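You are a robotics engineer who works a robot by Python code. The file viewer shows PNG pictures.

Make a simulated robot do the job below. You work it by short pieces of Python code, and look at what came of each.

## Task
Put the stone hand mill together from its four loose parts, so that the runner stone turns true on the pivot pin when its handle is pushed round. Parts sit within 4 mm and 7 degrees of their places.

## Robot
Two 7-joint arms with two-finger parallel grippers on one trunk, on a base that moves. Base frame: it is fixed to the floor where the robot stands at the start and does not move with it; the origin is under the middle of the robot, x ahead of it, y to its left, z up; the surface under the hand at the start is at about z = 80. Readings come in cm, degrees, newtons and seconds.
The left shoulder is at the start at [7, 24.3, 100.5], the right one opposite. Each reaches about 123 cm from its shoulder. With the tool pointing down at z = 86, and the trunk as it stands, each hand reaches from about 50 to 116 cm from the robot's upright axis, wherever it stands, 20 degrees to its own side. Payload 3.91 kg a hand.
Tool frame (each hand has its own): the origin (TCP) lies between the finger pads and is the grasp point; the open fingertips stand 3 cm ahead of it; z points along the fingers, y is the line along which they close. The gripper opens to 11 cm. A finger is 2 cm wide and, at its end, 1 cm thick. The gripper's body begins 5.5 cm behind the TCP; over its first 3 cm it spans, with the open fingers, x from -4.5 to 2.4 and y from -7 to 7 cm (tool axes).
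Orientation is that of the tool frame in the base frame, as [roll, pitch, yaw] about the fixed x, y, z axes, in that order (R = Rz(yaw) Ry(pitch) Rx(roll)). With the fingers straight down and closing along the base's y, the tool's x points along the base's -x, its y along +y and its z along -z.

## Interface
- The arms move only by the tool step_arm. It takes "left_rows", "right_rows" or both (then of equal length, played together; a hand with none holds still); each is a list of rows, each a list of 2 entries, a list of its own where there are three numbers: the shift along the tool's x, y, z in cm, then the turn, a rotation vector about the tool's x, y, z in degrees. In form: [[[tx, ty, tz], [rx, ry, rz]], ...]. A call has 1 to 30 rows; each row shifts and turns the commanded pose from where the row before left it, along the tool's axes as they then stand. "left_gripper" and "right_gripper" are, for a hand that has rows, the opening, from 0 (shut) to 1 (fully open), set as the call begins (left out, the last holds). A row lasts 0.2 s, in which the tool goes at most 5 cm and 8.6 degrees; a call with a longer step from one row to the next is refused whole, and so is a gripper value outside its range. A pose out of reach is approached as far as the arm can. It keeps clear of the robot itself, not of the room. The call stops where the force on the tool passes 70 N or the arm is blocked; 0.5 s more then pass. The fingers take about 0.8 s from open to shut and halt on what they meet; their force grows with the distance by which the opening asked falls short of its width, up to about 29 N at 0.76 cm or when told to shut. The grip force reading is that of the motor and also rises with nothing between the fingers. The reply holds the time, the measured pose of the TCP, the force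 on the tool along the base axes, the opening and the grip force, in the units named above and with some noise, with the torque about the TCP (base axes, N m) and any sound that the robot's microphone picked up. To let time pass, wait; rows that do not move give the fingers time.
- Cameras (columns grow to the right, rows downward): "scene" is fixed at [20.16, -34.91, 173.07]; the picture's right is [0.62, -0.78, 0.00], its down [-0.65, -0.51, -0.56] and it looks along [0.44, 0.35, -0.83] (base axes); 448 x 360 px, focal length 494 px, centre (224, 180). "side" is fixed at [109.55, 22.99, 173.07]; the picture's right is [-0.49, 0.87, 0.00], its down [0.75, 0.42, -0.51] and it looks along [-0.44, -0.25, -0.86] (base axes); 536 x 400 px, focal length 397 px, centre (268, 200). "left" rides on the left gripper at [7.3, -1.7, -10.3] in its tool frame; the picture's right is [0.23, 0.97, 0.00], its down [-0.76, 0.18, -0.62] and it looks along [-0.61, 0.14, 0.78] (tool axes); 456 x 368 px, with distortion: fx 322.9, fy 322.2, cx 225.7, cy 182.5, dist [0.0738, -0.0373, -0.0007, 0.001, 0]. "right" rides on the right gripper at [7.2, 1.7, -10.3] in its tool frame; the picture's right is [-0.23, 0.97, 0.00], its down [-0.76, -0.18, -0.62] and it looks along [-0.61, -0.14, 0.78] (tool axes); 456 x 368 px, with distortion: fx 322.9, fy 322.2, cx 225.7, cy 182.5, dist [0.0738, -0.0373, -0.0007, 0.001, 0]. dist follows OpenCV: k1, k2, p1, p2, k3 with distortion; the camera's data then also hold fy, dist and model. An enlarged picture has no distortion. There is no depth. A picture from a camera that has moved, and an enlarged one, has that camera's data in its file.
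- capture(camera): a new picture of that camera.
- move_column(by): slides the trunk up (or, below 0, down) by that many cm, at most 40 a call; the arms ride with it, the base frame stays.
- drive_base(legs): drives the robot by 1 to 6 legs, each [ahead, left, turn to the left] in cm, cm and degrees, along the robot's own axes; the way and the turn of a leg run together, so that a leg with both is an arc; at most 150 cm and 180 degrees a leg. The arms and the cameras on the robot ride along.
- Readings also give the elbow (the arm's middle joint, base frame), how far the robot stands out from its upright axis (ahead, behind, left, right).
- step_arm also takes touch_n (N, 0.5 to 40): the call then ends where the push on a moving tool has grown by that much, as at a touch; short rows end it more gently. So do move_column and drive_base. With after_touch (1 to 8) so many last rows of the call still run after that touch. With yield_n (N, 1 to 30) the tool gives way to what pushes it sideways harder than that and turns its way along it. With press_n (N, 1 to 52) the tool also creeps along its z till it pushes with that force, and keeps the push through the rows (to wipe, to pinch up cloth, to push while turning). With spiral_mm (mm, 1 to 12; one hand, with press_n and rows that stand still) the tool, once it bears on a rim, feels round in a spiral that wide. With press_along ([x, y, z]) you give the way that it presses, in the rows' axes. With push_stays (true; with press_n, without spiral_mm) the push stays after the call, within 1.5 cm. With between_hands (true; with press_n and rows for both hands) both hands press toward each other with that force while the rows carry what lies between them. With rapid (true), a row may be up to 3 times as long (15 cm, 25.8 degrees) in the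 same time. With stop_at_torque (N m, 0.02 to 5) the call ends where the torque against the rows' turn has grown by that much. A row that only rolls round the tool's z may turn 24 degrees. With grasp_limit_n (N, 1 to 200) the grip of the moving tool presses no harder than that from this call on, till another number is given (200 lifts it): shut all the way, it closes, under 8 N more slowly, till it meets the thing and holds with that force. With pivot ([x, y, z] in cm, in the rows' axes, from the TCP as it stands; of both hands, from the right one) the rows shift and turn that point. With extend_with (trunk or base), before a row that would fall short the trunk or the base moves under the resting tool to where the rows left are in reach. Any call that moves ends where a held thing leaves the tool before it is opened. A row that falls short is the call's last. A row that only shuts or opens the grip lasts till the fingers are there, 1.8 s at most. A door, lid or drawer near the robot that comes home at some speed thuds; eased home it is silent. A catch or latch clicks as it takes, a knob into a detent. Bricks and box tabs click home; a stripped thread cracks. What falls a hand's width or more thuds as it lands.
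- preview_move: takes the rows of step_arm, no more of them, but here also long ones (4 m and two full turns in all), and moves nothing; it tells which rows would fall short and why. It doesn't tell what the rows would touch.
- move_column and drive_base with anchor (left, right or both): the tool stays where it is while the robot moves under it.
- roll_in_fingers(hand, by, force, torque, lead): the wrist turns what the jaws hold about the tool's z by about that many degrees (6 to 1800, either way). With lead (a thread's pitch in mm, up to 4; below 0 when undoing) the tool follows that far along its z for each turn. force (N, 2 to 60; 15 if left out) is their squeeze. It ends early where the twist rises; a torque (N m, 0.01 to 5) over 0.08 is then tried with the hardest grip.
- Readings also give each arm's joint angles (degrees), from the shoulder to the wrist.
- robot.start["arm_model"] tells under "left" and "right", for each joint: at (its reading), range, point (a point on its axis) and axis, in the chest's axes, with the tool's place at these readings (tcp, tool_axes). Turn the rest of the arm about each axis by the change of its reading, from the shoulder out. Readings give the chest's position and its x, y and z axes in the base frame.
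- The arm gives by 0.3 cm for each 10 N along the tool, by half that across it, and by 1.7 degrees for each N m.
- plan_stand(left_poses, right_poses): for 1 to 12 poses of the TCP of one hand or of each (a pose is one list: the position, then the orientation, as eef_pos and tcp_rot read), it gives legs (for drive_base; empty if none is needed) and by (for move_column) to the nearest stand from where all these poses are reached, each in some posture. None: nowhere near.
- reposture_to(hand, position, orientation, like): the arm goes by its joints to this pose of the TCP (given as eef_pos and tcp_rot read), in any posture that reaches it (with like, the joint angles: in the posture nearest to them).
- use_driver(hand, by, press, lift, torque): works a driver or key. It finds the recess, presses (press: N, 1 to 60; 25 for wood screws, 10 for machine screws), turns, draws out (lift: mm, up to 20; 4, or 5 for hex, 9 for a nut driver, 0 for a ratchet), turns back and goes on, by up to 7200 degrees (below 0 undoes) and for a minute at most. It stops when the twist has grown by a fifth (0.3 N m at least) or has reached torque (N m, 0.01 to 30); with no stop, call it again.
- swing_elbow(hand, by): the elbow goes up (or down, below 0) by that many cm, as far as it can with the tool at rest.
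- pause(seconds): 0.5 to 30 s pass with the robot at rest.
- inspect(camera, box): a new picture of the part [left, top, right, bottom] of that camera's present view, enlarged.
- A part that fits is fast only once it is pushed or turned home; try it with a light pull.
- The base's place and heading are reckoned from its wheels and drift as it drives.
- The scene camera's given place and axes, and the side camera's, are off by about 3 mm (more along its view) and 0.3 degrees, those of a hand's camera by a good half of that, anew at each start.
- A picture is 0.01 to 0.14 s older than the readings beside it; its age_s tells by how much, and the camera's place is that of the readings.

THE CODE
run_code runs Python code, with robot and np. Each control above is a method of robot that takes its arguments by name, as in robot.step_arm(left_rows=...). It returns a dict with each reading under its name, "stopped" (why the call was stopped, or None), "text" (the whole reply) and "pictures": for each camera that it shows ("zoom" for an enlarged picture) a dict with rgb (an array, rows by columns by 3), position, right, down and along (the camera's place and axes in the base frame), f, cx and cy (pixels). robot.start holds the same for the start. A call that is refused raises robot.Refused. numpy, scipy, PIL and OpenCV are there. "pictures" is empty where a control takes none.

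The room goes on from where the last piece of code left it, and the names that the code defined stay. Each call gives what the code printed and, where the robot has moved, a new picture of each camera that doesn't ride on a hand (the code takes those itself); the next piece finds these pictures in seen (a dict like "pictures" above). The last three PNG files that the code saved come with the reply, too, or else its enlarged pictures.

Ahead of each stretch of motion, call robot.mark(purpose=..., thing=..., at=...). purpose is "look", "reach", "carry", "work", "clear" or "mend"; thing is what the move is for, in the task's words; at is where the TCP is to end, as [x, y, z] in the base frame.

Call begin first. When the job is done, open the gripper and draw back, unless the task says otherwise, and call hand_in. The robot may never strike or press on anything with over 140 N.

Request:
begin()

```text
The code runs in /workdir/runs/start0.
clock: 0.0
left_eef_pos: [73.59, 21.4, 107.5]
left_tcp_rot: [179.8, -0.1, -180.0]
left_force: [-0.5, -0.4, 0.2]
left_torque: [0.0, 0.0, -0.03]
left_finger_gap: 11.02
left_grip_force: 0.1
left_joint angles: [94.3, 43.9, -65.9, 103.1, 99.4, -115.3, 61.9]
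left_elbow: [47.79, 59.36, 105.08]
right_eef_pos: [69.83, -29.71, 102.92]
right_tcp_rot: [180.0, 0.0, 180.0]
right_force: [-0.1, -1.0, 0.6]
right_torque: [-0.02, -0.01, 0.03]
right_finger_gap: 11.02
right_grip_force: 0.1
right_joint angles: [87.3, 53.4, -61.2, 110.1, 97.7, -115.3, 57.9]
right_elbow: [41.89, -65.62, 100.78]
trunk travel left (down, up): [-45.0, 49.0]
robot x, y, heading: [-0.12, -0.2, -0.2]
stands out: [79.8, 27.0, 68.8, 75.4]
chest position: [0.96, -0.05, 100.4]
chest axes: [[1.0, 0.0, -0.0097], [0.0, 1.0, 0.0006], [0.0097, -0.0006, 1.0]]
at 0 s; pictures: scene, side
```

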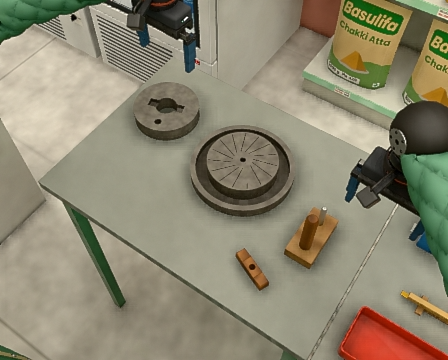

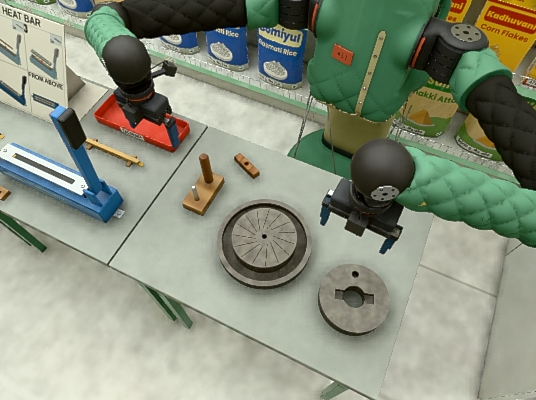

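```python
from PIL import Image
import json
print(robot.start.keys())
print({k:v for k,v in robot.start['pictures']['scene'].items() if k!='rgb'})
Z={}
def zoom(cam,box,name):
    r=robot.inspect(camera=cam,box=box)
    p=r['pictures']['zoom']; Z[name]=p
    Image.fromarray(p['rgb']).save(name+'.png')
    print(name,p['rgb'].shape,{k:v for k,v in p.items() if k!='rgb'})
    return p
zoom('scene',[125,70,210,150],'s_run')
zoom('scene',[180,115,305,225],'s_base')
zoom('scene',[225,195,345,300],'s_parts')
```

```text
dict_keys(['stopped', 'text', 'clock', 'left_eef_pos', 'left_tcp_rot', 'left_force', 'left_torque', 'left_finger_gap', 'left_grip_force', 'left_joint angles', 'left_elbow', 'right_eef_pos', 'right_tcp_rot', 'right_force', 'right_torque', 'right_finger_gap', 'right_grip_force', 'right_joint angles', 'right_elbow', 'trunk travel left (down, up)', 'robot x, y, heading', 'stands out', 'chest position', 'chest axes', 'pictures', 'arm_model'])
{'position': array([ 20.16, -34.91, 173.07]), 'right': array([ 0.6207, -0.784 ,  0.    ]), 'down': array([-0.6492, -0.514 , -0.5606]), 'along': array([ 0.4395,  0.348 , -0.8281]), 'f': 494.5, 'cx': 224.0, 'cy': 180.0, 'age_s': 0.096}
s_run (360, 448, 3) {'position': array([ 20.16, -34.91, 173.07]), 'right': array([ 0.6207, -0.784 ,  0.    ]), 'down': array([-0.6492, -0.514 , -0.5606]), 'along': array([ 0.4395,  0.348 , -0.8281]), 'f': 2225.5, 'cx': 478.2, 'cy': 495.0, 'age_s': 0.096}
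s_base (360, 448, 3) {'position': array([ 20.16, -34.91, 173.07]), 'right': array([ 0.6207, -0.784 ,  0.    ]), 'down': array([-0.6492, -0.514 , -0.5606]), 'along': array([ 0.4395,  0.348 , -0.8281]), 'f': 1618.5, 'cx': 163.5, 'cy': 212.7, 'age_s': 0.096}
s_parts (360, 448, 3) {'position': array([ 20.16, -34.91, 173.07]), 'right': array([ 0.6207, -0.784 ,  0.    ]), 'down': array([-0.6492, -0.514 , -0.5606]), 'along': array([ 0.4395,  0.348 , -0.8281]), 'f': 1695.6, 'cx': 14.9, 'cy': -51.4, 'age_s': 0.096}
at 0 s; pictures: s_run.png, s_base.png, s_parts.png
```

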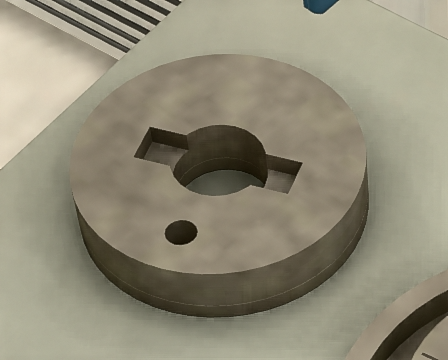

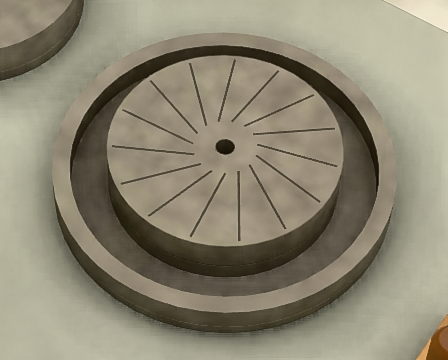

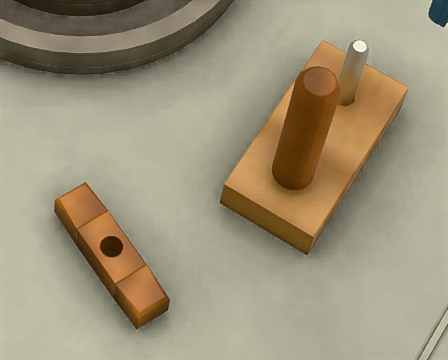

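```python
print({k:v for k,v in robot.start['pictures']['side'].items() if k!='rgb'})
zoom('side',[305,255,405,345],'d_run')
zoom('side',[205,190,325,300],'d_base')
zoom('side',[170,140,275,225],'d_parts')
```

```text
{'position': array([109.55,  22.99, 173.07]), 'right': array([-0.488 ,  0.8729,  0.    ]), 'down': array([ 0.7531,  0.421 , -0.5055]), 'along': array([-0.4413, -0.2467, -0.8628]), 'f': 397.1, 'cx': 268.0, 'cy': 200.0, 'age_s': 0.097}
d_run (400, 536, 3) {'position': array([109.55,  22.99, 173.07]), 'right': array([-0.488 ,  0.8729,  0.    ]), 'down': array([ 0.7531,  0.421 , -0.5055]), 'along': array([-0.4413, -0.2467, -0.8628]), 'f': 1765.1, 'cx': -118.7, 'cy': -244.4, 'age_s': 0.097}
d_base (400, 536, 3) {'position': array([109.55,  22.99, 173.07]), 'right': array([-0.488 ,  0.8729,  0.    ]), 'down': array([ 0.7531,  0.421 , -0.5055]), 'along': array([-0.4413, -0.2467, -0.8628]), 'f': 1444.1, 'cx': 278.9, 'cy': 36.4, 'age_s': 0.097}
d_parts (400, 536, 3) {'position': array([109.55,  22.99, 173.07]), 'right': array([-0.488 ,  0.8729,  0.    ]), 'down': array([ 0.7531,  0.421 , -0.5055]), 'along': array([-0.4413, -0.2467, -0.8628]), 'f': 1868.9, 'cx': 482.1, 'cy': 282.4, 'age_s': 0.097}
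at 0 s; pictures: d_run.png, d_base.png, d_parts.png
```

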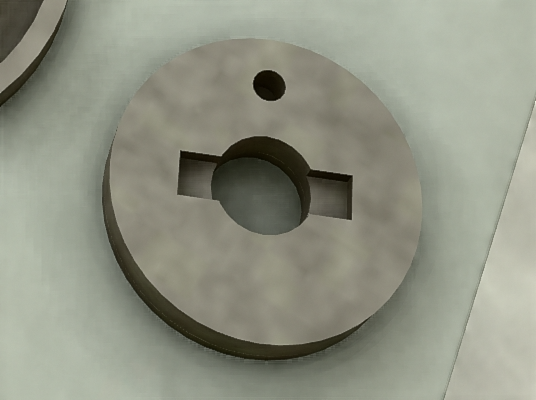

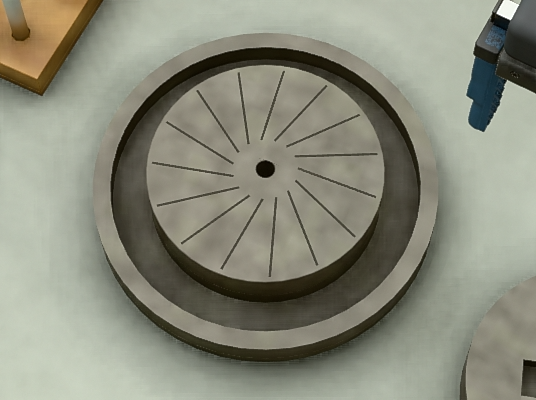

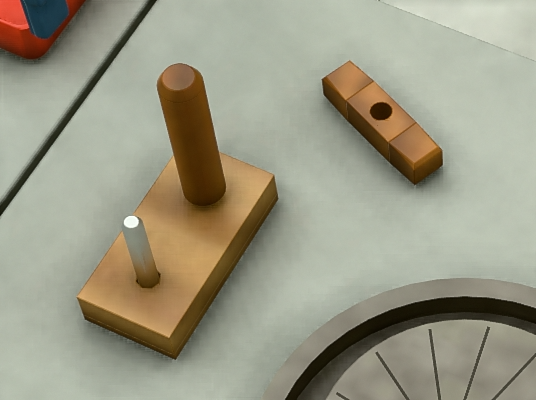

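```python
for c in ['left','right']:
    r=robot.capture(camera=c); p=r['pictures'][c]; Z[c+'0']=p
    Image.fromarray(p['rgb']).resize((912,736),Image.LANCZOS).save(c+'0.png')
    print({k:v for k,v in p.items() if k!='rgb'})
```

```text
{'position': array([ 66.38,  19.82, 117.8 ]), 'right': array([-2.286e-01,  9.735e-01,  8.000e-04]), 'down': array([0.7607, 0.1782, 0.6242]), 'along': array([ 0.6075,  0.1433, -0.7813]), 'f': 322.9, 'cx': 225.7, 'cy': 182.5, 'fy': 322.2, 'dist': array([ 0.0738, -0.0373, -0.0007,  0.001 ,  0.    ]), 'model': 'radial', 'age_s': 0.021}
{'position': array([ 62.69, -28.21, 113.36]), 'right': array([2.293e-01, 9.734e-01, 2.000e-04]), 'down': array([ 0.7615, -0.1795,  0.6228]), 'along': array([ 0.6063, -0.1427, -0.7824]), 'f': 322.9, 'cx': 225.7, 'cy': 182.5, 'fy': 322.2, 'dist': array([ 0.0738, -0.0373, -0.0007,  0.001 ,  0.    ]), 'model': 'radial', 'age_s': 0.046}
at 0 s; pictures: left0.png, right0.png
```

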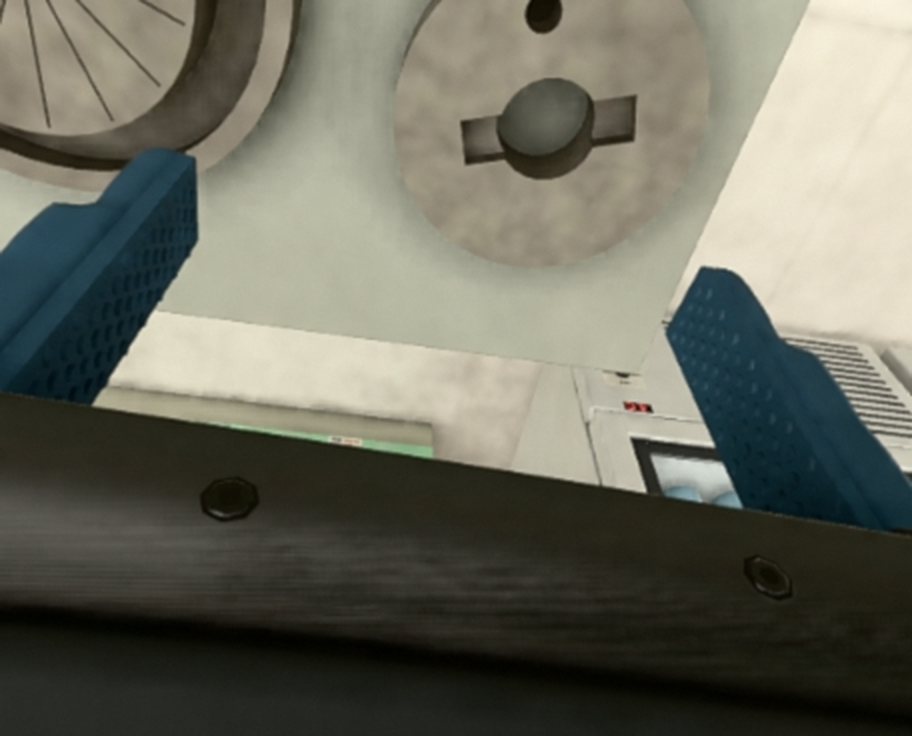

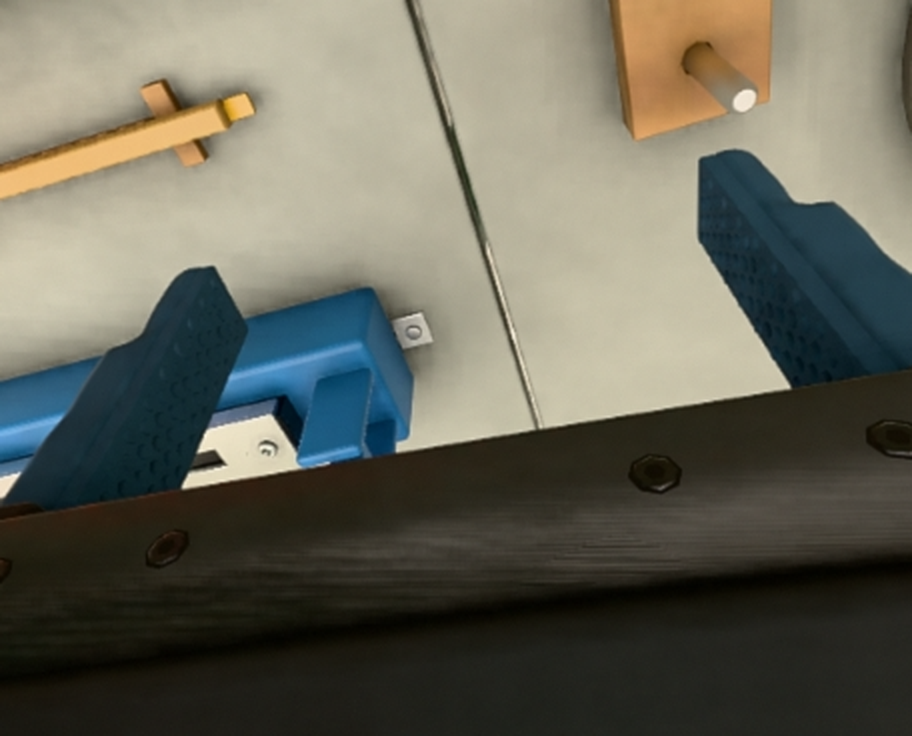

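```python
import cv2
from scipy.optimize import least_squares
from scipy.spatial.transform import Rotation as Rot
np.set_printoptions(precision=2,suppress=True)
def ray(p,u,v):
    if 'dist' in p and p.get('dist') is not None:
        K=np.array([[p['f'],0,p['cx']],[0,p.get('fy',p['f']),p['cy']],[0,0,1]])
        x,y=cv2.undistortPoints(np.array([[[u,v]]],float),K,np.array(p['dist']))[0,0]
    else:
        x=(u-p['cx'])/p['f']; y=(v-p['cy'])/p.get('fy',p['f'])
    d=np.array(p['right'])*x+np.array(p['down'])*y+np.array(p['along'])
    return np.array(p['position'],float),d/np.linalg.norm(d)
def proj(p,X):
    X=np.atleast_2d(X)-p['position']
    c=np.stack([X@p['right'],X@p['down'],X@p['along']],1)
    if 'dist' in p and p.get('dist') is not None:
        K=np.array([[p['f'],0,p['cx']],[0,p.get('fy',p['f']),p['cy']],[0,0,1]])
        return cv2.projectPoints(c,np.zeros(3),np.zeros(3),K,np.array(p['dist']))[0][:,0]
    return np.stack([p['f']*c[:,0]/c[:,2]+p['cx'],p.get('fy',p['f'])*c[:,1]/c[:,2]+p['cy']],1)
def onz(p,u,v,z):
    o,d=ray(p,u,v); return o+d*(z-o[2])/d[2]
def tri(*obs):
    A=np.zeros((3,3));b=np.zeros(3);L=[]
    for n,u,v in obs:
        o,d=ray(Z[n],u,v);M=np.eye(3)-np.outer(d,d);A+=M;b+=M@o;L.append((o,M))
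    X=np.linalg.solve(A,b)
    return X,np.array([np.linalg.norm(M@(X-o)) for o,M in L])
print('base hole',tri(('s_base',225.5,147),('d_base',265.5,169)))
print('handle hole',tri(('s_run',181,232),('d_run',269,85.5),('left0',271.5,7)))
print('slot c1',tri(('s_run',151,127),('d_run',352,219),))
print('slot c1',tri(('s_run',151,127),('d_run',352,219),('left0',317.5,70)))
print('slot c2',tri(('s_run',134,157),('d_run',353,175),('left0',318,47.5)))
print('slot c3',tri(('s_run',303,162),('d_run',178,194),('left0',232.5,82.5)))
print('slot c4',tri(('s_run',289,193),('d_run',180,151),('left0',230,60.5)))
print('pin top',tri(('s_parts',360,46),('d_parts',131.5,222),('right0',372,50)))
print('pin top',tri(('s_parts',360,46),('d_parts',131.5,222)))
print('handle top',tri(('s_parts',319,80),('d_parts',180,77)))
print('rynd hole',tri(('s_parts',111.5,246),('d_parts',381,111)))
print('block c',tri(('s_parts',408,89),('d_parts',77,298),('right0',318,69)))
print('block c',tri(('s_parts',323,40),('d_parts',172,338),('right0',385,50)))
print('block c',tri(('s_parts',221,185),('d_parts',275,176)))
print('block c bottom',tri(('s_parts',220,203),('d_parts',278,198)))
zoom('scene',[228,240,278,295],'s_ry')
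zoom('side',[222,143,272,187],'d_ry')
zoom('right',[300,0,420,80],'r_pin0')
```

```text
base hole (array([73.83,  2.11, 84.88]), array([0.1, 0.1]))
handle hole (array([71.38, 25.4 , 83.45]), array([0.25, 0.19, 0.24]))
slot c1 (array([75.78, 31.82, 83.37]), array([0.15, 0.15]))
slot c1 (array([75.89, 31.88, 83.48]), array([0.21, 0.19, 0.23]))
slot c2 (array([73.74, 31.06, 83.46]), array([0.25, 0.18, 0.26]))
slot c3 (array([79.09, 23.57, 83.58]), array([0.25, 0.16, 0.23]))
slot c4 (array([76.95, 22.74, 83.5 ]), array([0.23, 0.18, 0.23]))
pin top (array([ 72.23, -19.4 ,  88.47]), array([0.15, 0.07, 0.2 ]))
pin top (array([ 72.15, -19.33,  88.5 ]), array([0.05, 0.05]))
handle top (array([ 65.76, -19.67,  93.69]), array([0.03, 0.03]))
rynd hole (array([ 55.62, -14.02,  82.13]), array([0.04, 0.04]))
block c (array([ 75.16, -22.17,  82.46]), array([0.13, 0.03, 0.12]))
block c (array([ 74.81, -16.19,  82.51]), array([0.08, 0.14, 0.22]))
block c (array([ 62.71, -16.88,  82.35]), array([0.11, 0.11]))
block c bottom (array([ 62.76, -16.98,  79.98]), array([0.05, 0.05]))
s_ry (360, 448, 3) {'position': array([ 20.16, -34.91, 173.07]), 'right': array([ 0.62, -0.78,  0.  ]), 'down': array([-0.65, -0.51, -0.56]), 'along': array([ 0.44,  0.35, -0.83]), 'f': 3237.0, 'cx': 34.2, 'cy': -392.7, 'age_s': 0.096}
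d_ry (400, 536, 3) {'position': array([109.55,  22.99, 173.07]), 'right': array([-0.49,  0.87,  0.  ]), 'down': array([ 0.75,  0.42, -0.51]), 'along': array([-0.44, -0.25, -0.86]), 'f': 3610.3, 'cx': 458.9, 'cy': 518.2, 'age_s': 0.097}
r_pin0 (373, 456, 3) {'position': array([ 62.69, -28.21, 113.36]), 'right': array([0.23, 0.97, 0.  ]), 'down': array([ 0.76, -0.18,  0.62]), 'along': array([ 0.61, -0.14, -0.78]), 'f': 1263.2, 'cx': -283.8, 'cy': 722.5, 'age_s': 0.046}
at 0 s; pictures: s_ry.png, d_ry.png, r_pin0.png
```

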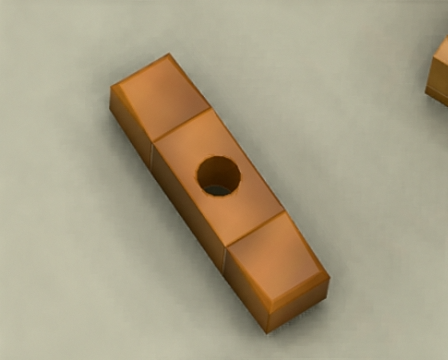

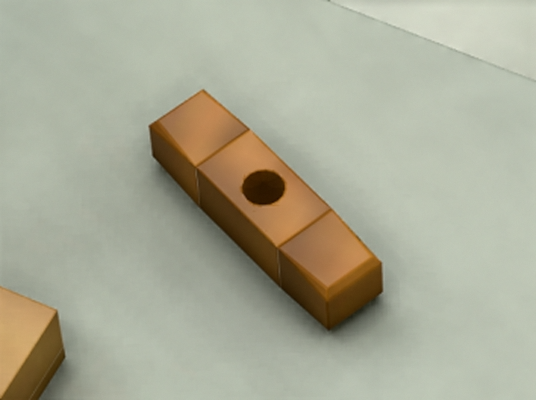

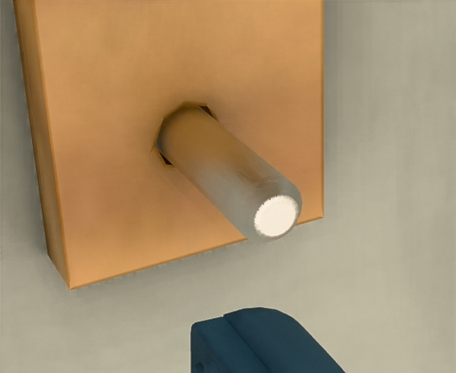

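```python
def P(n,pts,z): return np.array([onz(Z[n],u,v,z) for u,v in pts])
def fitc(X):
    A=np.c_[2*X[:,0],2*X[:,1],np.ones(len(X))]; s=np.linalg.lstsq(A,(X[:,:2]**2).sum(1),rcond=None)[0]
    r=np.sqrt(s[2]+s[0]**2+s[1]**2); return s[:2],r,np.std(np.linalg.norm(X[:,:2]-s[:2],axis=1))
from scipy.ndimage import map_coordinates, gaussian_filter
def edgecircle(n,c,r,z,w=0.3,N=72,sign=0,angs=None,sig=0.8):
    p=Z[n]; g=gaussian_filter(p['rgb'].astype(float).mean(2),sig)
    c=np.array(c[:2],float)
    for it in range(3):
        pts=[];st=[]
        for a in (np.linspace(0,2*np.pi,N,endpoint=False) if angs is None else np.radians(angs)):
            rr=np.linspace(r-w,r+w,61); X=np.c_[c[0]+rr*np.cos(a),c[1]+rr*np.sin(a),np.full(61,z)]
            uv=proj(p,X)
            if uv.min()<1 or uv[:,0].max()>g.shape[1]-2 or uv[:,1].max()>g.shape[0]-2: continue
            val=map_coordinates(g,[uv[:,1]-0.5*('dist' not in p)*0,uv[:,0]],order=1); d=np.gradient(val)
            d=np.abs(d) if sign==0 else d*sign
            i=d.argmax(); pts.append(X[i]); st.append(d[i])
        pts=np.array(pts);st=np.array(st); k=st>0.3*np.median(st)
        q=pts[k]
        f=least_squares(lambda s:np.linalg.norm(q[:,:2]-s[:2],axis=1)-s[2],[c[0],c[1],r],loss='soft_l1',f_scale=0.01)
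        c=f.x[:2];r=f.x[2]; w=max(w*0.7,0.08)
    return c,round(r,3),round(float(np.median(np.abs(f.fun))),3),len(q)
for n in ['s_run','d_run','left0']:
    print(n,'outer',edgecircle(n,[76.4,27.3],7.5,83.5,0.6),'eye',edgecircle(n,[76.4,27.3],2.5,83.5,0.4),'hh',edgecircle(n,[71.4,25.4],0.8,83.5,0.45))
for n in ['s_base','d_base']:
    print(n,'outer',edgecircle(n,[73.83,2.11],7.7,84.9,0.5),'hole',edgecircle(n,[73.83,2.11],0.6,84.9,0.3))
for n in ['s_ry','d_ry']:
    print(n,'hole',edgecircle(n,[55.62,-14.02],0.7,82.1,0.3))
a=P('s_ry',[(111,87),(170,53),(329,278),(269,311)],82.0);print(a,np.linalg.norm(a-np.roll(a,1,0),axis=1))
a=P('d_ry',[(150,125),(203,89),(382,261),(329,298)],82.0);print(a,np.linalg.norm(a-np.roll(a,1,0),axis=1))
print(tri(('s_ry',153,142),('d_ry',331,210)),tri(('s_ry',212,108),('d_ry',279,247)),tri(('s_ry',286,210),('d_ry',197,166)),tri(('s_ry',227,247),('d_ry',250,130)))
print('rynd bottom',P('s_ry',[(267,334),(327,299),(109,108)],80))
print('rynd bottom',P('d_ry',[(331,331),(382,292),(153,155)],80))
```

```text
s_run outer (array([76.14, 27.4 ]), np.float64(8.004), 0.009, 59) eye (array([76.15, 27.4 ]), np.float64(2.585), 0.014, 54) hh (array([71.1 , 25.47]), np.float64(0.857), 0.008, 72)
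d_run outer (array([76.45, 27.1 ]), np.float64(7.994), 0.007, 65) eye (array([76.46, 27.08]), np.float64(2.579), 0.018, 68) hh (array([71.39, 25.19]), np.float64(0.854), 0.007, 72)
left0 outer (array([76.62, 27.38]), np.float64(8.085), 0.034, 49) eye (array([76.62, 27.37]), np.float64(2.595), 0.024, 69) hh (array([71.53, 25.43]), np.float64(0.849), 0.014, 44)
s_base outer (array([73.77,  2.26]), np.float64(8.011), 0.015, 72) hole (array([73.78,  2.26]), np.float64(0.638), 0.01, 72)
d_base outer (array([73.9 ,  1.99]), np.float64(7.992), 0.01, 72) hole (array([73.9 ,  1.98]), np.float64(0.638), 0.012, 72)
s_ry hole (array([ 55.59, -13.98]), np.float64(0.664), 0.005, 72)
d_ry hole (array([ 55.64, -14.07]), np.float64(0.664), 0.006, 72)
[[ 55.94  -9.6   82.  ]
 [ 58.   -10.33  82.  ]
 [ 55.03 -18.5   82.  ]
 [ 53.08 -17.71  82.  ]] [8.6  2.18 8.7  2.1 ]
[[ 55.26 -18.41  82.  ]
 [ 53.25 -17.7   82.  ]
 [ 56.18  -9.54  82.  ]
 [ 58.14 -10.26  82.  ]] [8.65 2.13 8.67 2.09]
(array([ 55.29, -11.79,  82.04]), array([0.05, 0.05])) (array([ 57.29, -12.5 ,  82.07]), array([0.02, 0.02])) (array([ 55.95, -16.26,  82.12]), array([0.01, 0.01])) (array([ 53.92, -15.56,  82.05]), array([0.01, 0.01]))
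rynd bottom [[ 53.17 -17.72  80.  ]
 [ 55.2  -18.49  80.  ]
 [ 56.12  -9.44  80.  ]]
rynd bottom [[ 58.03 -10.32  80.  ]
 [ 56.01  -9.67  80.  ]
 [ 55.02 -18.62  80.  ]]
at 0 s; pictures: none, as the robot has not moved
```

```python
zoom('left',[0,60,130,210],'l_f1')
zoom('left',[320,120,456,280],'l_f2')
zoom('left',[215,15,335,105],'l_eye0')
```

```text
l_f1 (373, 456, 3) {'position': array([ 66.38,  19.82, 117.8 ]), 'right': array([-0.23,  0.97,  0.  ]), 'down': array([0.76, 0.18, 0.62]), 'along': array([ 0.61,  0.14, -0.78]), 'f': 810.9, 'cx': 567.7, 'cy': 303.6, 'age_s': 0.021}
l_f2 (373, 456, 3) {'position': array([ 66.38,  19.82, 117.8 ]), 'right': array([-0.23,  0.97,  0.  ]), 'down': array([0.76, 0.18, 0.62]), 'along': array([ 0.61,  0.14, -0.78]), 'f': 758.0, 'cx': -74.9, 'cy': 145.5, 'age_s': 0.021}
l_eye0 (373, 456, 3) {'position': array([ 66.38,  19.82, 117.8 ]), 'right': array([-0.23,  0.97,  0.  ]), 'down': array([0.76, 0.18, 0.62]), 'along': array([ 0.61,  0.14, -0.78]), 'f': 1241.2, 'cx': 40.9, 'cy': 650.6, 'age_s': 0.021}
at 0 s; pictures: l_f1.png, l_f2.png, l_eye0.png
```

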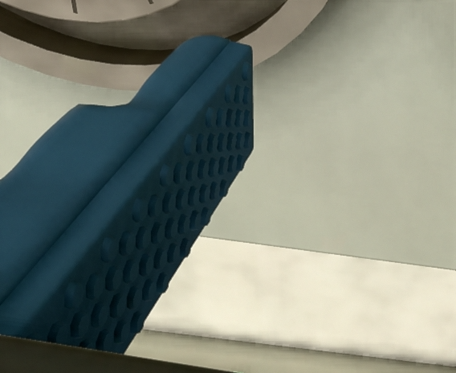

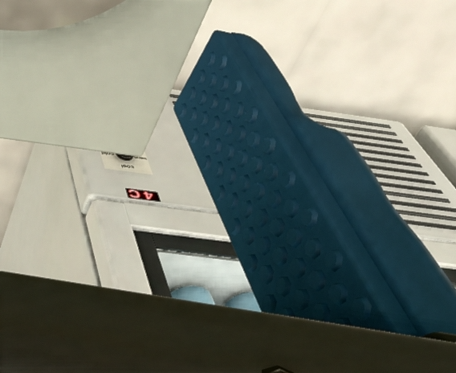

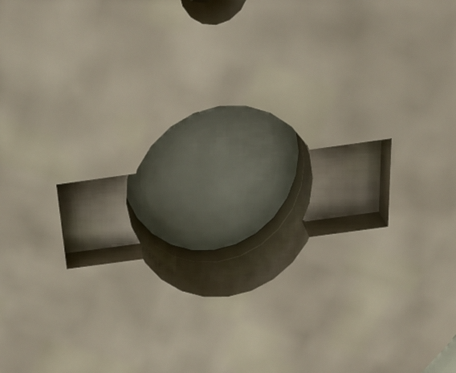

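```python
zoom('scene',[143,90,190,128],'s_eye')
zoom('side',[305,180,415,262],'d_lh')
zoom('scene',[290,200,345,260],'s_hold')
```

```text
s_eye (360, 448, 3) {'position': array([ 20.16, -34.91, 173.07]), 'right': array([ 0.62, -0.78,  0.  ]), 'down': array([-0.65, -0.51, -0.56]), 'along': array([ 0.44,  0.35, -0.83]), 'f': 4685.2, 'cx': 768.7, 'cy': 852.6, 'age_s': 0.096}
d_lh (400, 536, 3) {'position': array([109.55,  22.99, 173.07]), 'right': array([-0.49,  0.87,  0.  ]), 'down': array([ 0.75,  0.42, -0.51]), 'along': array([-0.44, -0.25, -0.86]), 'f': 1935.1, 'cx': -180.3, 'cy': 97.7, 'age_s': 0.097}
s_hold (360, 448, 3) {'position': array([ 20.16, -34.91, 173.07]), 'right': array([ 0.62, -0.78,  0.  ]), 'down': array([-0.65, -0.51, -0.56]), 'along': array([ 0.44,  0.35, -0.83]), 'f': 2967.3, 'cx': -337.0, 'cy': -120.0, 'age_s': 0.096}
at 0 s; pictures: s_eye.png, d_lh.png, s_hold.png
```

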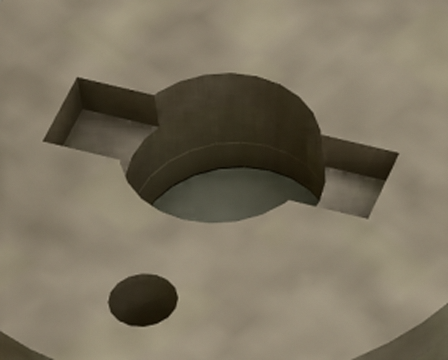

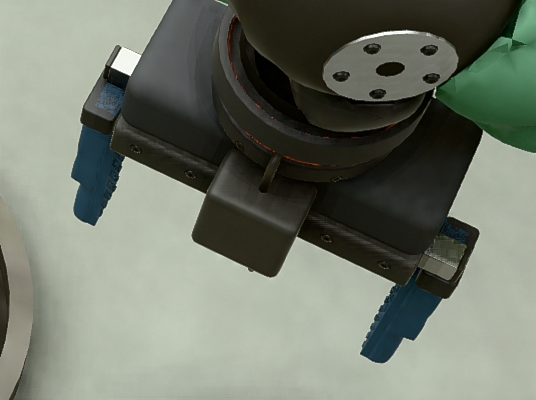

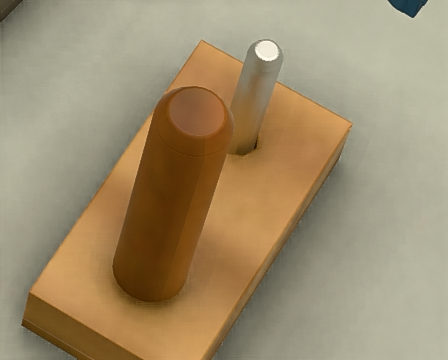

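```python
def RT(r,h): return np.array(r[h+'_eef_pos'],float),Rot.from_euler('xyz',r[h+'_tcp_rot'],degrees=True).as_matrix()
pl,Rl=RT(robot.start,'left')
def intool(n,u,v,p,R,ax,val):
    o,d=ray(Z[n],u,v); o=R.T@(o-p); d=R.T@d
    return o+d*(val-o[ax])/d[ax]
print('finger1 inner plane', [intool('l_f1',u,v,pl,Rl,1,-5.51) for u,v in [(252,46),(254,150),(125,352),(35,312)]])
for x in (0.8,1.0):
  print('finger1 x',x, [intool('l_f1',u,v,pl,Rl,0,x) for u,v in [(252,46),(225,38),(190,38),(160,65),(128,105),(79,104),(40,135),(0,182)]])
  print('finger2 x',x, [intool('l_f2',u,v,pl,Rl,0,x) for u,v in [(215,31),(245,33),(270,55),(305,116),(340,130),(400,215),(455,290)]])
print('finger2 inner plane', [intool('l_f2',u,v,pl,Rl,1,5.51) for u,v in [(215,31),(174,108),(262,310),(378,325)]])
# slot corners
sl=P('s_eye',[(77.5,77),(42.5,142),(399.5,153),(367.5,219)],83.5);print(sl)
sl2=P('l_eye0',[(391.5,139),(388,226),(56,185),(67,269)],83.5);print(sl2)
def depth(n,uv,X):
    o,d=ray(Z[n],*uv); t=((X[:2]-o[:2])@d[:2])/(d[:2]@d[:2]); return o+t*d
print('slot bottom',depth('s_eye',(81,109),sl[0]),depth('s_eye',(387,180),sl[2]),depth('l_eye0',(380,211),sl2[1]))
for s in (sl,sl2): print(np.linalg.norm(s[0]-s[1]),np.linalg.norm(s[2]-s[3]),np.linalg.norm((s[0]+s[1]-s[2]-s[3])/2),s.mean(0),np.degrees(np.arctan2(*((s[0]+s[1]-s[2]-s[3])[[1,0]]))))
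print('pin top',onz(Z['r_pin0'],276,215.5,88.5),onz(Z['s_hold'],266.5,50,88.5),onz(Z['d_parts'],131.5,222,88.5))
print('pin base',onz(Z['r_pin0'],187,135,82.4),onz(Z['s_hold'],240,141,82.4),onz(Z['d_parts'],148,277,82.4))
print('pin dia',np.linalg.norm(onz(Z['s_hold'],247,55,88.2)-onz(Z['s_hold'],283,60,88.2)))
print('handle dia',np.linalg.norm(onz(Z['s_hold'],153,117,93)-onz(Z['s_hold'],234,130,93)), 'base',onz(Z['s_hold'],150,269,82.4),'top',onz(Z['s_hold'],196,111,93.7))
```

```text
finger1 inner plane [array([ 1.11, -5.51,  2.82]), array([-0.9 , -5.51,  2.89]), array([-0.9 , -5.51, -2.55]), array([ 1.11, -5.51, -4.13])]
finger1 x 0.8 [array([ 0.8 , -5.71,  3.48]), array([ 0.8 , -6.19,  3.56]), array([ 0.8 , -6.67,  3.26]), array([ 0.8 , -6.71,  2.08]), array([ 0.8 , -6.62,  0.67]), array([ 0.8 , -7.18,  0.42]), array([ 0.8 , -7.23, -0.55]), array([ 0.8 , -7.12, -1.73])]
finger2 x 0.8 [array([0.8 , 6.13, 3.56]), array([0.8 , 6.89, 3.78]), array([0.8 , 7.18, 3.  ]), array([0.8 , 7.05, 0.86]), array([0.8 , 7.65, 0.62]), array([ 0.8 ,  7.67, -1.58]), array([ 0.8 ,  7.72, -3.11])]
finger1 x 1.0 [array([ 1.  , -5.58,  3.05]), array([ 1.  , -6.04,  3.13]), array([ 1.  , -6.51,  2.84]), array([ 1.  , -6.55,  1.7 ]), array([ 1.  , -6.46,  0.32]), array([ 1.  , -7.  ,  0.09]), array([ 1.  , -7.05, -0.86]), array([ 1.  , -6.94, -2.  ])]
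finger2 x 1.0 [array([1.  , 5.89, 3.13]), array([1.  , 6.63, 3.34]), array([1.  , 6.91, 2.59]), array([1.  , 6.78, 0.52]), array([1.  , 7.36, 0.28]), array([ 1.  ,  7.38, -1.85]), array([ 1.  ,  7.43, -3.33])]
finger2 inner plane [array([1.32, 5.51, 2.44]), array([-0.53,  5.51,  2.41]), array([-0.51,  5.51, -2.85]), array([ 1.21,  5.51, -4.44])]
[[75.63 31.94 83.5 ]
 [73.41 31.08 83.5 ]
 [78.82 23.63 83.5 ]
 [76.61 22.79 83.5 ]]
[[73.96 31.21 83.5 ]
 [76.15 32.05 83.5 ]
 [77.17 22.8  83.5 ]
 [79.38 23.66 83.5 ]]
slot bottom [75.59 31.97 82.31] [78.55 23.91 82.53] [76.13 32.06 82.35]
2.3831904909277815 2.3633990211246254 8.890566223168154 [76.12 27.36 83.5 ] 111.06881307233176
2.3485831656345018 2.37223457090845 8.993399301790019 [76.66 27.43 83.5 ] 110.97338276356817
pin top [ 72.38 -19.52  88.5 ] [ 72.12 -19.27  88.5 ] [ 72.17 -19.38  88.5 ]
pin base [ 72.44 -19.44  82.4 ] [ 72.15 -19.37  82.4 ] [ 72.05 -19.53  82.4 ]
pin dia 1.188775730585886
handle dia 2.497002956286391 base [ 66.04 -19.63  82.4 ] top [ 65.73 -19.69  93.7 ]
at 0 s; pictures: none, as the robot has not moved
```

```python
from scipy.interpolate import CubicSpline, PchipInterpolator
LAST=dict(robot.start)
def Rdown(yaw): # yaw: turn about base z from the start orientation
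    return Rot.from_euler('z',yaw,degrees=True).as_matrix()@np.diag([-1.,1,-1])
def upd(r):
    for k,v in r.items():
        if k not in('pictures','text'): LAST[k]=v
    return r
def show(r,h):
    print('t',r.get('clock'),'stop',r['stopped'],'|',h,r[h+'_eef_pos'],r[h+'_tcp_rot'],'F',r[h+'_force'],'T',r[h+'_torque'],'gap',r[h+'_finger_gap'],'gf',r[h+'_grip_force'])
def poses2rows(p,R,poses):
    rows=[]
    for q,S in poses:
        rows.append([list(map(float,R.T@(q-p))),list(map(float,np.degrees(Rot.from_matrix(R.T@S).as_rotvec())))]); p,R=q,S
    return rows
def path(p,R,wps,R1=None,v=3.2,w=6.5,n=None,blend=2.0,rspan=(0,1)):
    """smooth path through corner-rounded waypoints, eased at both ends"""
    pts=[np.array(p,float)]+[np.array(x,float) for x in wps]
    dense=[pts[0]]
    for i in range(1,len(pts)-1):
        a,b,c=pts[i-1],pts[i],pts[i+1]
        bl=blend[i-1] if hasattr(blend,'__len__') else blend
        la,lc=np.linalg.norm(a-b),np.linalg.norm(c-b)
        s=b+(a-b)*min(bl/la,0.5 if i>1 else 0.9); e=b+(c-b)*min(bl/lc,0.5 if i<len(pts)-2 else 0.9)
        for t in np.linspace(0,1,15): dense.append((1-t)**2*s+2*t*(1-t)*b+t*t*e)
    dense.append(pts[-1]); dense=np.array(dense)
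    S=np.r_[0,np.cumsum(np.linalg.norm(np.diff(dense,axis=0),axis=1)+1e-9)]
    if R1 is None: R1=R
    rv=Rot.from_matrix(R.T@R1).as_rotvec(); ang=np.degrees(np.linalg.norm(rv))
    if n is None: n=int(np.ceil(max(S[-1]/v*1.35,ang/(rspan[1]-rspan[0])/w*1.35,2)))
    t=(np.arange(n)+0.5)/n; vel=np.minimum(1,np.minimum(t,1-t)/0.25); u=np.cumsum(vel)/vel.sum()
    out=[]
    for x in u:
        q=np.array([np.interp(x*S[-1],S,dense[:,k]) for k in range(3)])
        f=np.clip((x-rspan[0])/(rspan[1]-rspan[0]),0,1)
        out.append((q,R@Rot.from_rotvec(rv*f).as_matrix()))
    return out
def go(h,wps,R1=None,grip=None,start=None,kw={},preview=False,**pk):
    p,R=start if start is not None else RT(LAST,h)
    rows=poses2rows(p,R,path(p,R,wps,R1,**pk))
    if preview: return robot.preview_move(**{h+'_rows':rows})['text']
    a={h+'_rows':rows}
    if grip is not None: a[h+'_gripper']=grip
    r=upd(robot.step_arm(**a,**kw)); show(r,h); return r
def hold(h,n=1,grip=None,**kw):
    a={h+'_rows':[[[0,0,0],[0,0,0]]]*n}
    if grip is not None: a[h+'_gripper']=grip
    r=upd(robot.step_arm(**a,**kw)); show(r,h); return r
POSE={}
def cap(c,name,save=True):
    r=robot.capture(camera=c); p=r['pictures'][c]; Z[name]=p
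    if save: Image.fromarray(p['rgb']).resize((p['rgb'].shape[1]*2,p['rgb'].shape[0]*2),Image.LANCZOS).save(name+'.png')
    return r
r=robot.capture(camera='right'); print(r.keys()); print(r['text'])
print(go('right',[(72.2,-19.4,95)],Rdown(0),preview=True))
robot.mark(purpose='reach',thing='pivot pin',at=[72.2,-19.4,88.3])
r=go('right',[(72.2,-19.4,99),(72.2,-19.4,93.5)],Rdown(0),grip=0.33,blend=5)
cap('right','r1');
```

```text
dict_keys(['stopped', 'text', 'taken', 'pictures'])
taken
every row is in reach
t 2.4 stop None | right [72.18, -19.35, 93.46] [179.9, -0.3, -180.0] F [0.1, -0.5, -0.7] T [-0.04, 0.0, -0.01] gap 3.62 gf 0.1
at 2 s; pictures: scene, side, r1.png
```

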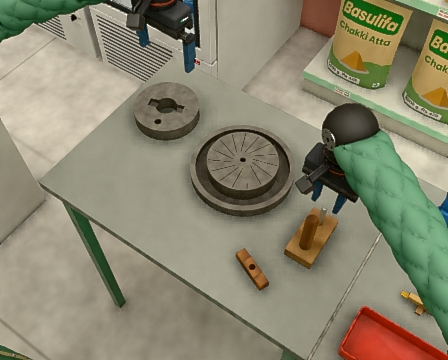

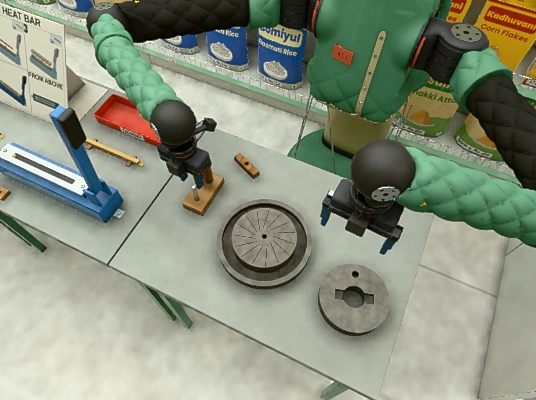

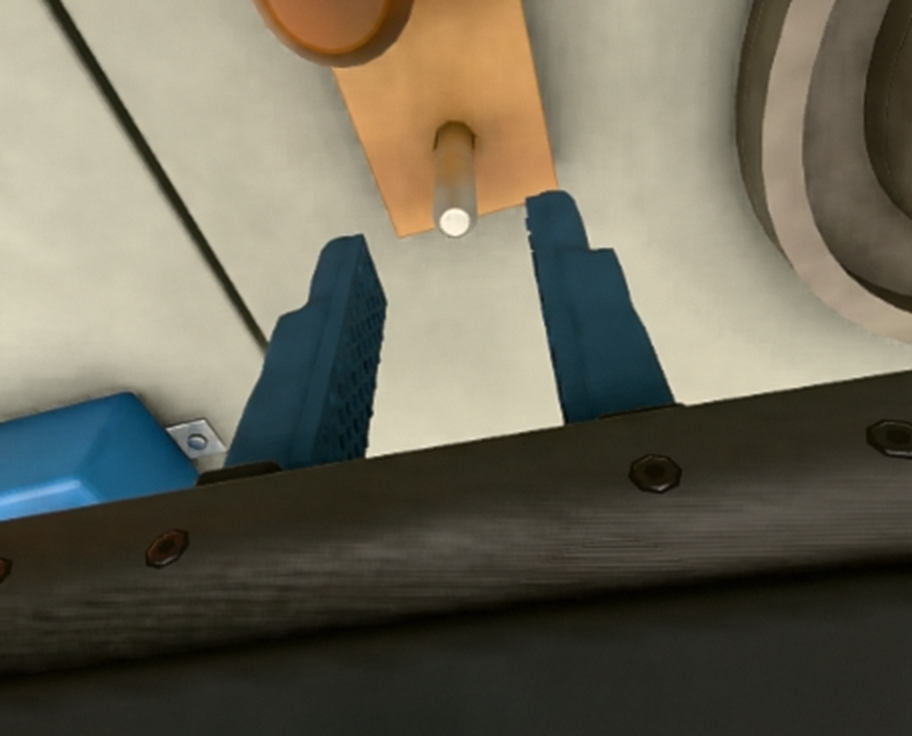

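```python
POSE['r1']=RT(LAST,'right')
zoom('right',[150,45,310,175],'r1z')
zoom('scene',[295,185,355,245],'s1z')
zoom('side',[172,160,232,210],'d1z')
```

```text
r1z (373, 456, 3) {'position': array([ 64.94, -17.72, 103.98]), 'right': array([ 0.23,  0.97, -0.  ]), 'down': array([ 0.76, -0.18,  0.62]), 'along': array([ 0.6 , -0.14, -0.78]), 'f': 924.2, 'cx': 215.9, 'cy': 391.6, 'age_s': 0.037}
s1z (360, 448, 3) {'position': array([ 20.16, -34.91, 173.07]), 'right': array([ 0.62, -0.78,  0.  ]), 'down': array([-0.65, -0.51, -0.56]), 'along': array([ 0.44,  0.35, -0.83]), 'f': 2967.3, 'cx': -382.0, 'cy': -30.0, 'age_s': 0.087}
d1z (400, 536, 3) {'position': array([109.55,  22.99, 173.07]), 'right': array([-0.49,  0.87,  0.  ]), 'down': array([ 0.75,  0.42, -0.51]), 'along': array([-0.44, -0.25, -0.86]), 'f': 3177.1, 'cx': 796.0, 'cy': 320.0, 'age_s': 0.088}
at 2 s; pictures: r1z.png, s1z.png, d1z.png
```

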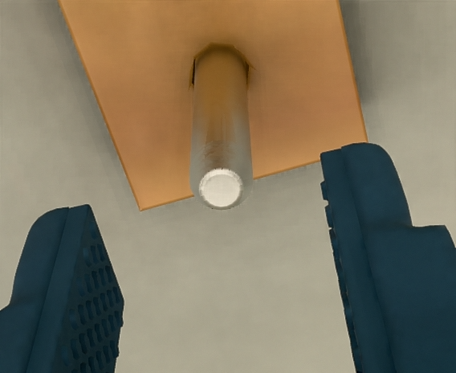

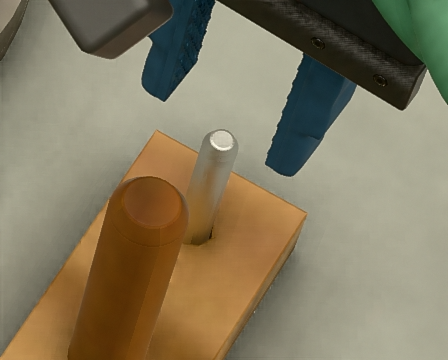

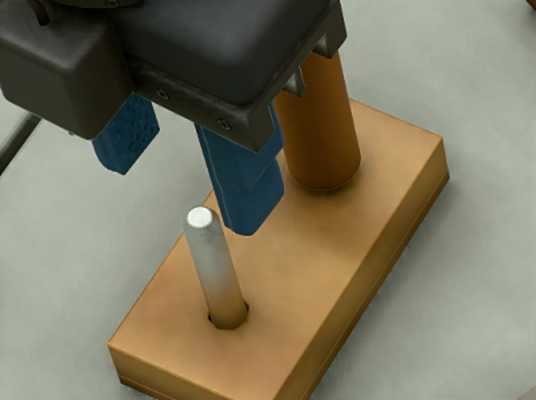

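```python
POSE['right0']=POSE['r_pin0']=RT(robot.start,'right'); POSE['r1z']=POSE['r1']
for n in ['left0','l_f1','l_f2','l_eye0']: POSE[n]=RT(robot.start,'left')
def camof(n):
    return {'s':'scene','d':'side','l':'left','r':'right'}[n[0]]
CAL={c:np.zeros(6) for c in ['scene','side','left','right']}
def corr(n,cal=None):
    p=dict(Z[n]); c=(cal or CAL)[camof(n)]
    M=np.c_[p['right'],p['down'],p['along']]
    U,_,Vt=np.linalg.svd(M); M=U@Vt
    M2=M@Rot.from_rotvec(np.radians(c[3:])).as_matrix()
    p['position']=np.array(p['position'])+M@c[:3]; p['right'],p['down'],p['along']=M2.T
    return p
OBS=[] # (point name, picture, u, v)
def ob(name,*l):
    for n,u,v in l: OBS.append((name,n,u,v))
ob('pintop',('r_pin0',276,215.5),('s_hold',266.5,50),('d1z',199.5,217),('r1z',220.5,188),('s1z',221.5,140))
ob('bc1',('s1z',306,213),('d1z',107.5,345),('r1z',140,210),('r_pin0',71,289))
ob('bc2',('s1z',158,130),('r1z',368,141),('r_pin0',324,217),('d_parts',172,338))
ob('bedhole',('s_base',*proj(Z['s_base'],[73.78,2.26,84.9])[0]),('d_base',*proj(Z['d_base'],[73.9,1.98,84.9])[0]))
ob('run',('s_run',*proj(Z['s_run'],[76.145,27.4,83.5])[0]),('d_run',*proj(Z['d_run'],[76.455,27.09,83.5])[0]),('left0',*proj(Z['left0'],[76.62,27.375,83.5])[0]))
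ob('hh',('s_run',*proj(Z['s_run'],[71.1,25.47,83.5])[0]),('d_run',*proj(Z['d_run'],[71.39,25.19,83.5])[0]),('left0',*proj(Z['left0'],[71.53,25.43,83.5])[0]))
ob('ry',('s_ry',*proj(Z['s_ry'],[55.59,-13.98,82.1])[0]),('d_ry',*proj(Z['d_ry'],[55.64,-14.07,82.1])[0]))
# fingertip corners: (picture,u,v,sx,sy,gap,pose)
FO=[('r1z',89,205,1,-1,3.62,POSE['r1']),('r1z',124,303,-1,-1,3.62,POSE['r1']),('r1z',321,153,1,1,3.62,POSE['r1']),
    ('right0',107.3,132.8,1,-1,11.02,POSE['right0']),('right0',123.3,160.3,-1,-1,11.02,POSE['right0']),('r_pin0',192,323,1,1,11.02,POSE['right0']),('right0',349.3,118.3,-1,1,11.02,POSE['right0']),
    ('l_f1',252,46,1,-1,11.02,POSE['left0']),('l_f1',254,150,-1,-1,11.02,POSE['left0']),('l_f2',215,31,1,1,11.02,POSE['left0']),('l_f2',174,108,-1,1,11.02,POSE['left0']),
    ('s1z',165,101,1,1,3.62,POSE['r1']),('s1z',265,163,1,-1,3.62,POSE['r1']),('d1z',125,174,-1,-1,3.62,POSE['r1'])]
def bundle(verbose=True):
    global CAL,PT
    names=sorted(set(o[0] for o in OBS)); cams=list(CAL)
    X0=[tri(*[(o[1],o[2],o[3]) for o in OBS if o[0]==k])[0] for k in names]
    def res(x,parts=False):
        cal={c:x[6*i:6*i+6] for i,c in enumerate(cams)}; g=x[24:27]; X=x[27:].reshape(-1,3)
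        pc={n:corr(n,cal) for n in set([o[1] for o in OBS]+[o[0] for o in FO])}
        out=[]
        def e(n,u,v,Y,s):
            o,d=ray(pc[n],u,v); w=Y-o; w=w-d*(w@d); return np.array([w@pc[n]['right'],w@pc[n]['down']])/s
        for k,n,u,v in OBS: out+=list(e(n,u,v,X[names.index(k)],0.05))
        for n,u,v,sx,sy,gap,(p,R) in FO: out+=list(e(n,u,v,p+R@np.array([sx*g[0],sy*(gap/2+g[1]),g[2]]),0.06 if n[0] in 'lr' else 0.1))
        for c in cams:
            s=1 if c in('scene','side') else 0.55
            out+=list(cal[c]/(s*np.array([.2,.2,.35,.2,.2,.2])))
        out+=[(g[0]-1)/.1,g[1]/.1,(g[2]-3)/.15]
        return np.array(out)
    f=least_squares(res,np.r_[np.zeros(24),1,0,3,np.ravel(X0)],loss='soft_l1',f_scale=2)
    CAL={c:f.x[6*i:6*i+6] for i,c in enumerate(cams)}; PT=dict(zip(names,f.x[27:].reshape(-1,3)))
    if verbose: print(CAL,f.x[24:27]);print(PT);print(f.fun[:2*(len(OBS)+len(FO))].round(1))
bundle()
```

```text
{'scene': array([ 0.04, -0.02,  0.52,  0.09,  0.14,  0.3 ]), 'side': array([ 0.02,  0.06, -0.16, -0.11, -0.02, -0.  ]), 'left': array([-0.13, -0.01,  0.22,  0.04, -0.01,  0.03]), 'right': array([ 0.1 ,  0.06, -0.18,  0.04,  0.04, -0.11])} [0.95 0.08 2.99]
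{'bc1': array([ 75.36, -22.09,  82.43]), 'bc2': array([ 74.96, -16.1 ,  82.39]), 'bedhole': array([74.14,  2.13, 84.89]), 'hh': array([71.63, 25.32, 83.47]), 'pintop': array([ 72.39, -19.3 ,  88.39]), 'run': array([76.69, 27.24, 83.46]), 'ry': array([ 55.91, -13.94,  82.07])}
[ 0.1 -0.3  0.1 -0.   0.4  0.2 -0.3  0.3  0.1 -0.   0.4 -0.2  0.4  0.1
  0.1  0.4 -0.1 -0.6 -2.8  0.2  0.2  2.4 -0.2 -1.3 -1.5 -0.   0.5  0.
  0.5 -0.   0.3 -0.2  0.1  0.1  0.1 -0.3  0.2 -0.  -0.1 -0.1  0.3 -0.1
  0.1  0.   0.1 -0.  -0.2  0.2 -0.7 -0.5 -0.9  0.8  0.4 -1.4  1.1  2.3
  1.  -0.6  0.8 -0.5  0.2  0.3 -0.  -0.6 -0.7  0.5 -0.8  0.2 -0.1  0.1
 -0.   0.1 -0.2 -0.3]
at 2 s; pictures: none, as the robot has not moved
```

```python
r=go('right',[(72.38,-19.31,88.3)],Rdown(0),v=2.2)
r=hold('right',1,grip=0.0)
POSE['r2']=RT(LAST,'right')
cap('right','r2',save=False)
zoom('right',[150,60,310,200],'r2z'); POSE['r2z']=POSE['r2']
zoom('scene',[295,195,355,255],'s2z')
```

```text
t 3.6 stop None | right [72.43, -19.46, 88.47] [-180.0, 0.4, -180.0] F [0.2, 0.0, 0.0] T [-0.01, 0.01, 0.02] gap 3.62 gf 0.0
t 4.4 stop None | right [72.45, -19.45, 88.51] [-179.9, 0.4, -180.0] F [-2.1, 0.0, 1.0] T [0.0, 0.05, 0.0] gap 1.12 gf 28.8
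r2z (373, 456, 3) {'position': array([ 65.08, -17.75,  98.85]), 'right': array([0.23, 0.97, 0.  ]), 'down': array([ 0.76, -0.18,  0.63]), 'along': array([ 0.61, -0.14, -0.78]), 'f': 865.3, 'cx': 216.7, 'cy': 325.4, 'age_s': 0.04}
s2z (360, 448, 3) {'position': array([ 20.16, -34.91, 173.07]), 'right': array([ 0.62, -0.78,  0.  ]), 'down': array([-0.65, -0.51, -0.56]), 'along': array([ 0.44,  0.35, -0.83]), 'f': 2967.3, 'cx': -382.0, 'cy': -90.0, 'age_s': 0.09}
at 4 s; pictures: scene, side, r2z.png, s2z.png
```

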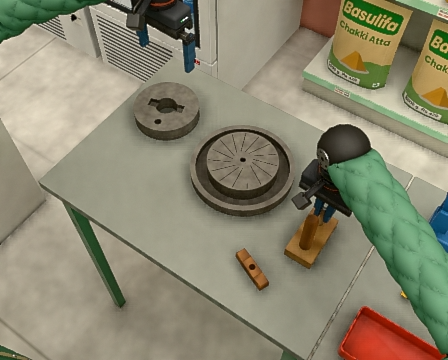

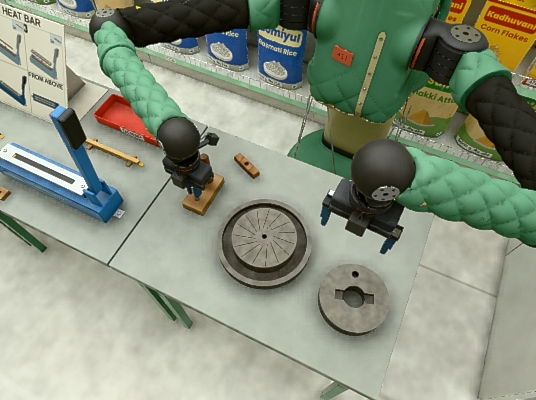

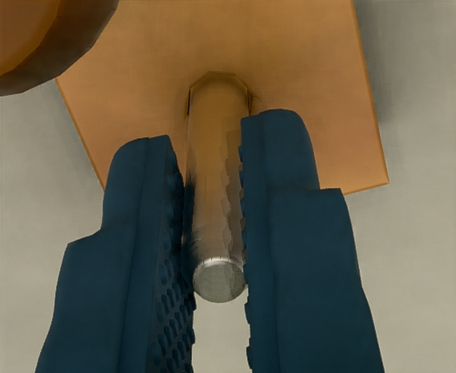

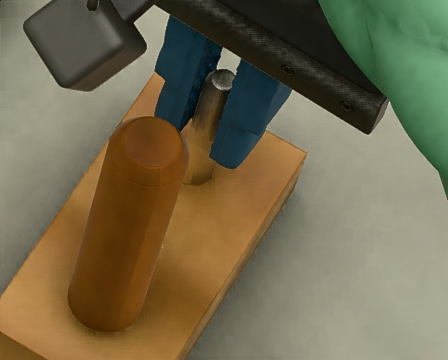

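```python
CMD={'right':(np.array([72.42,-19.40,88.42]),Rot.from_euler('xyz',[180,0.35,180],degrees=True).as_matrix()),'left':RT(robot.start,'left')}
def mv(h,wps,R1=None,**k):
    st=CMD[h]
    r=go(h,wps,R1,start=st,**k)
    if not k.get('preview'):
        CMD[h]=(np.array(wps[-1],float),R1 if R1 is not None else st[1]) if r['stopped'] is None else RT(r,h)
    return r
robot.mark(purpose='carry',thing='pivot pin',at=[74.15,2.1,90])
r=mv('right',[(72.42,-19.40,96),(74.15,2.1,96),(74.15,2.1,94.2)],Rdown(0),blend=[3.5,1.5],v=2.8,rspan=(0.25,1))
POSE['r3']=POSE['r3z']=RT(LAST,'right')
cap('right','r3',save=False)
zoom('right',[170,40,290,140],'r3z')
zoom('scene',[215,125,275,175],'s3z')
zoom('side',[235,205,301,255],'d3z')
```

```text
t 8.4 stop None | right [74.08, 2.07, 94.08] [-179.8, 0.2, 179.9] F [-0.9, -0.4, -1.0] T [0.03, 0.0, 0.0] gap 1.12 gf 29.3
r3z (373, 456, 3) {'position': array([ 66.9 ,   3.92, 104.46]), 'right': array([ 0.23,  0.97, -0.  ]), 'down': array([ 0.76, -0.18,  0.63]), 'along': array([ 0.61, -0.14, -0.78]), 'f': 1220.4, 'cx': 211.9, 'cy': 532.5, 'age_s': 0.025}
s3z (360, 448, 3) {'position': array([ 20.16, -34.91, 173.07]), 'right': array([ 0.62, -0.78,  0.  ]), 'down': array([-0.65, -0.51, -0.56]), 'along': array([ 0.44,  0.35, -0.83]), 'f': 3560.7, 'cx': 72.8, 'cy': 396.0, 'age_s': 0.075}
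d3z (400, 536, 3) {'position': array([109.55,  22.99, 173.07]), 'right': array([-0.49,  0.87,  0.  ]), 'down': array([ 0.75,  0.42, -0.51]), 'along': array([-0.44, -0.25, -0.86]), 'f': 3177.1, 'cx': 268.0, 'cy': -40.0, 'age_s': 0.075}
at 8 s; pictures: scene, side, r3z.png, s3z.png, d3z.png
```

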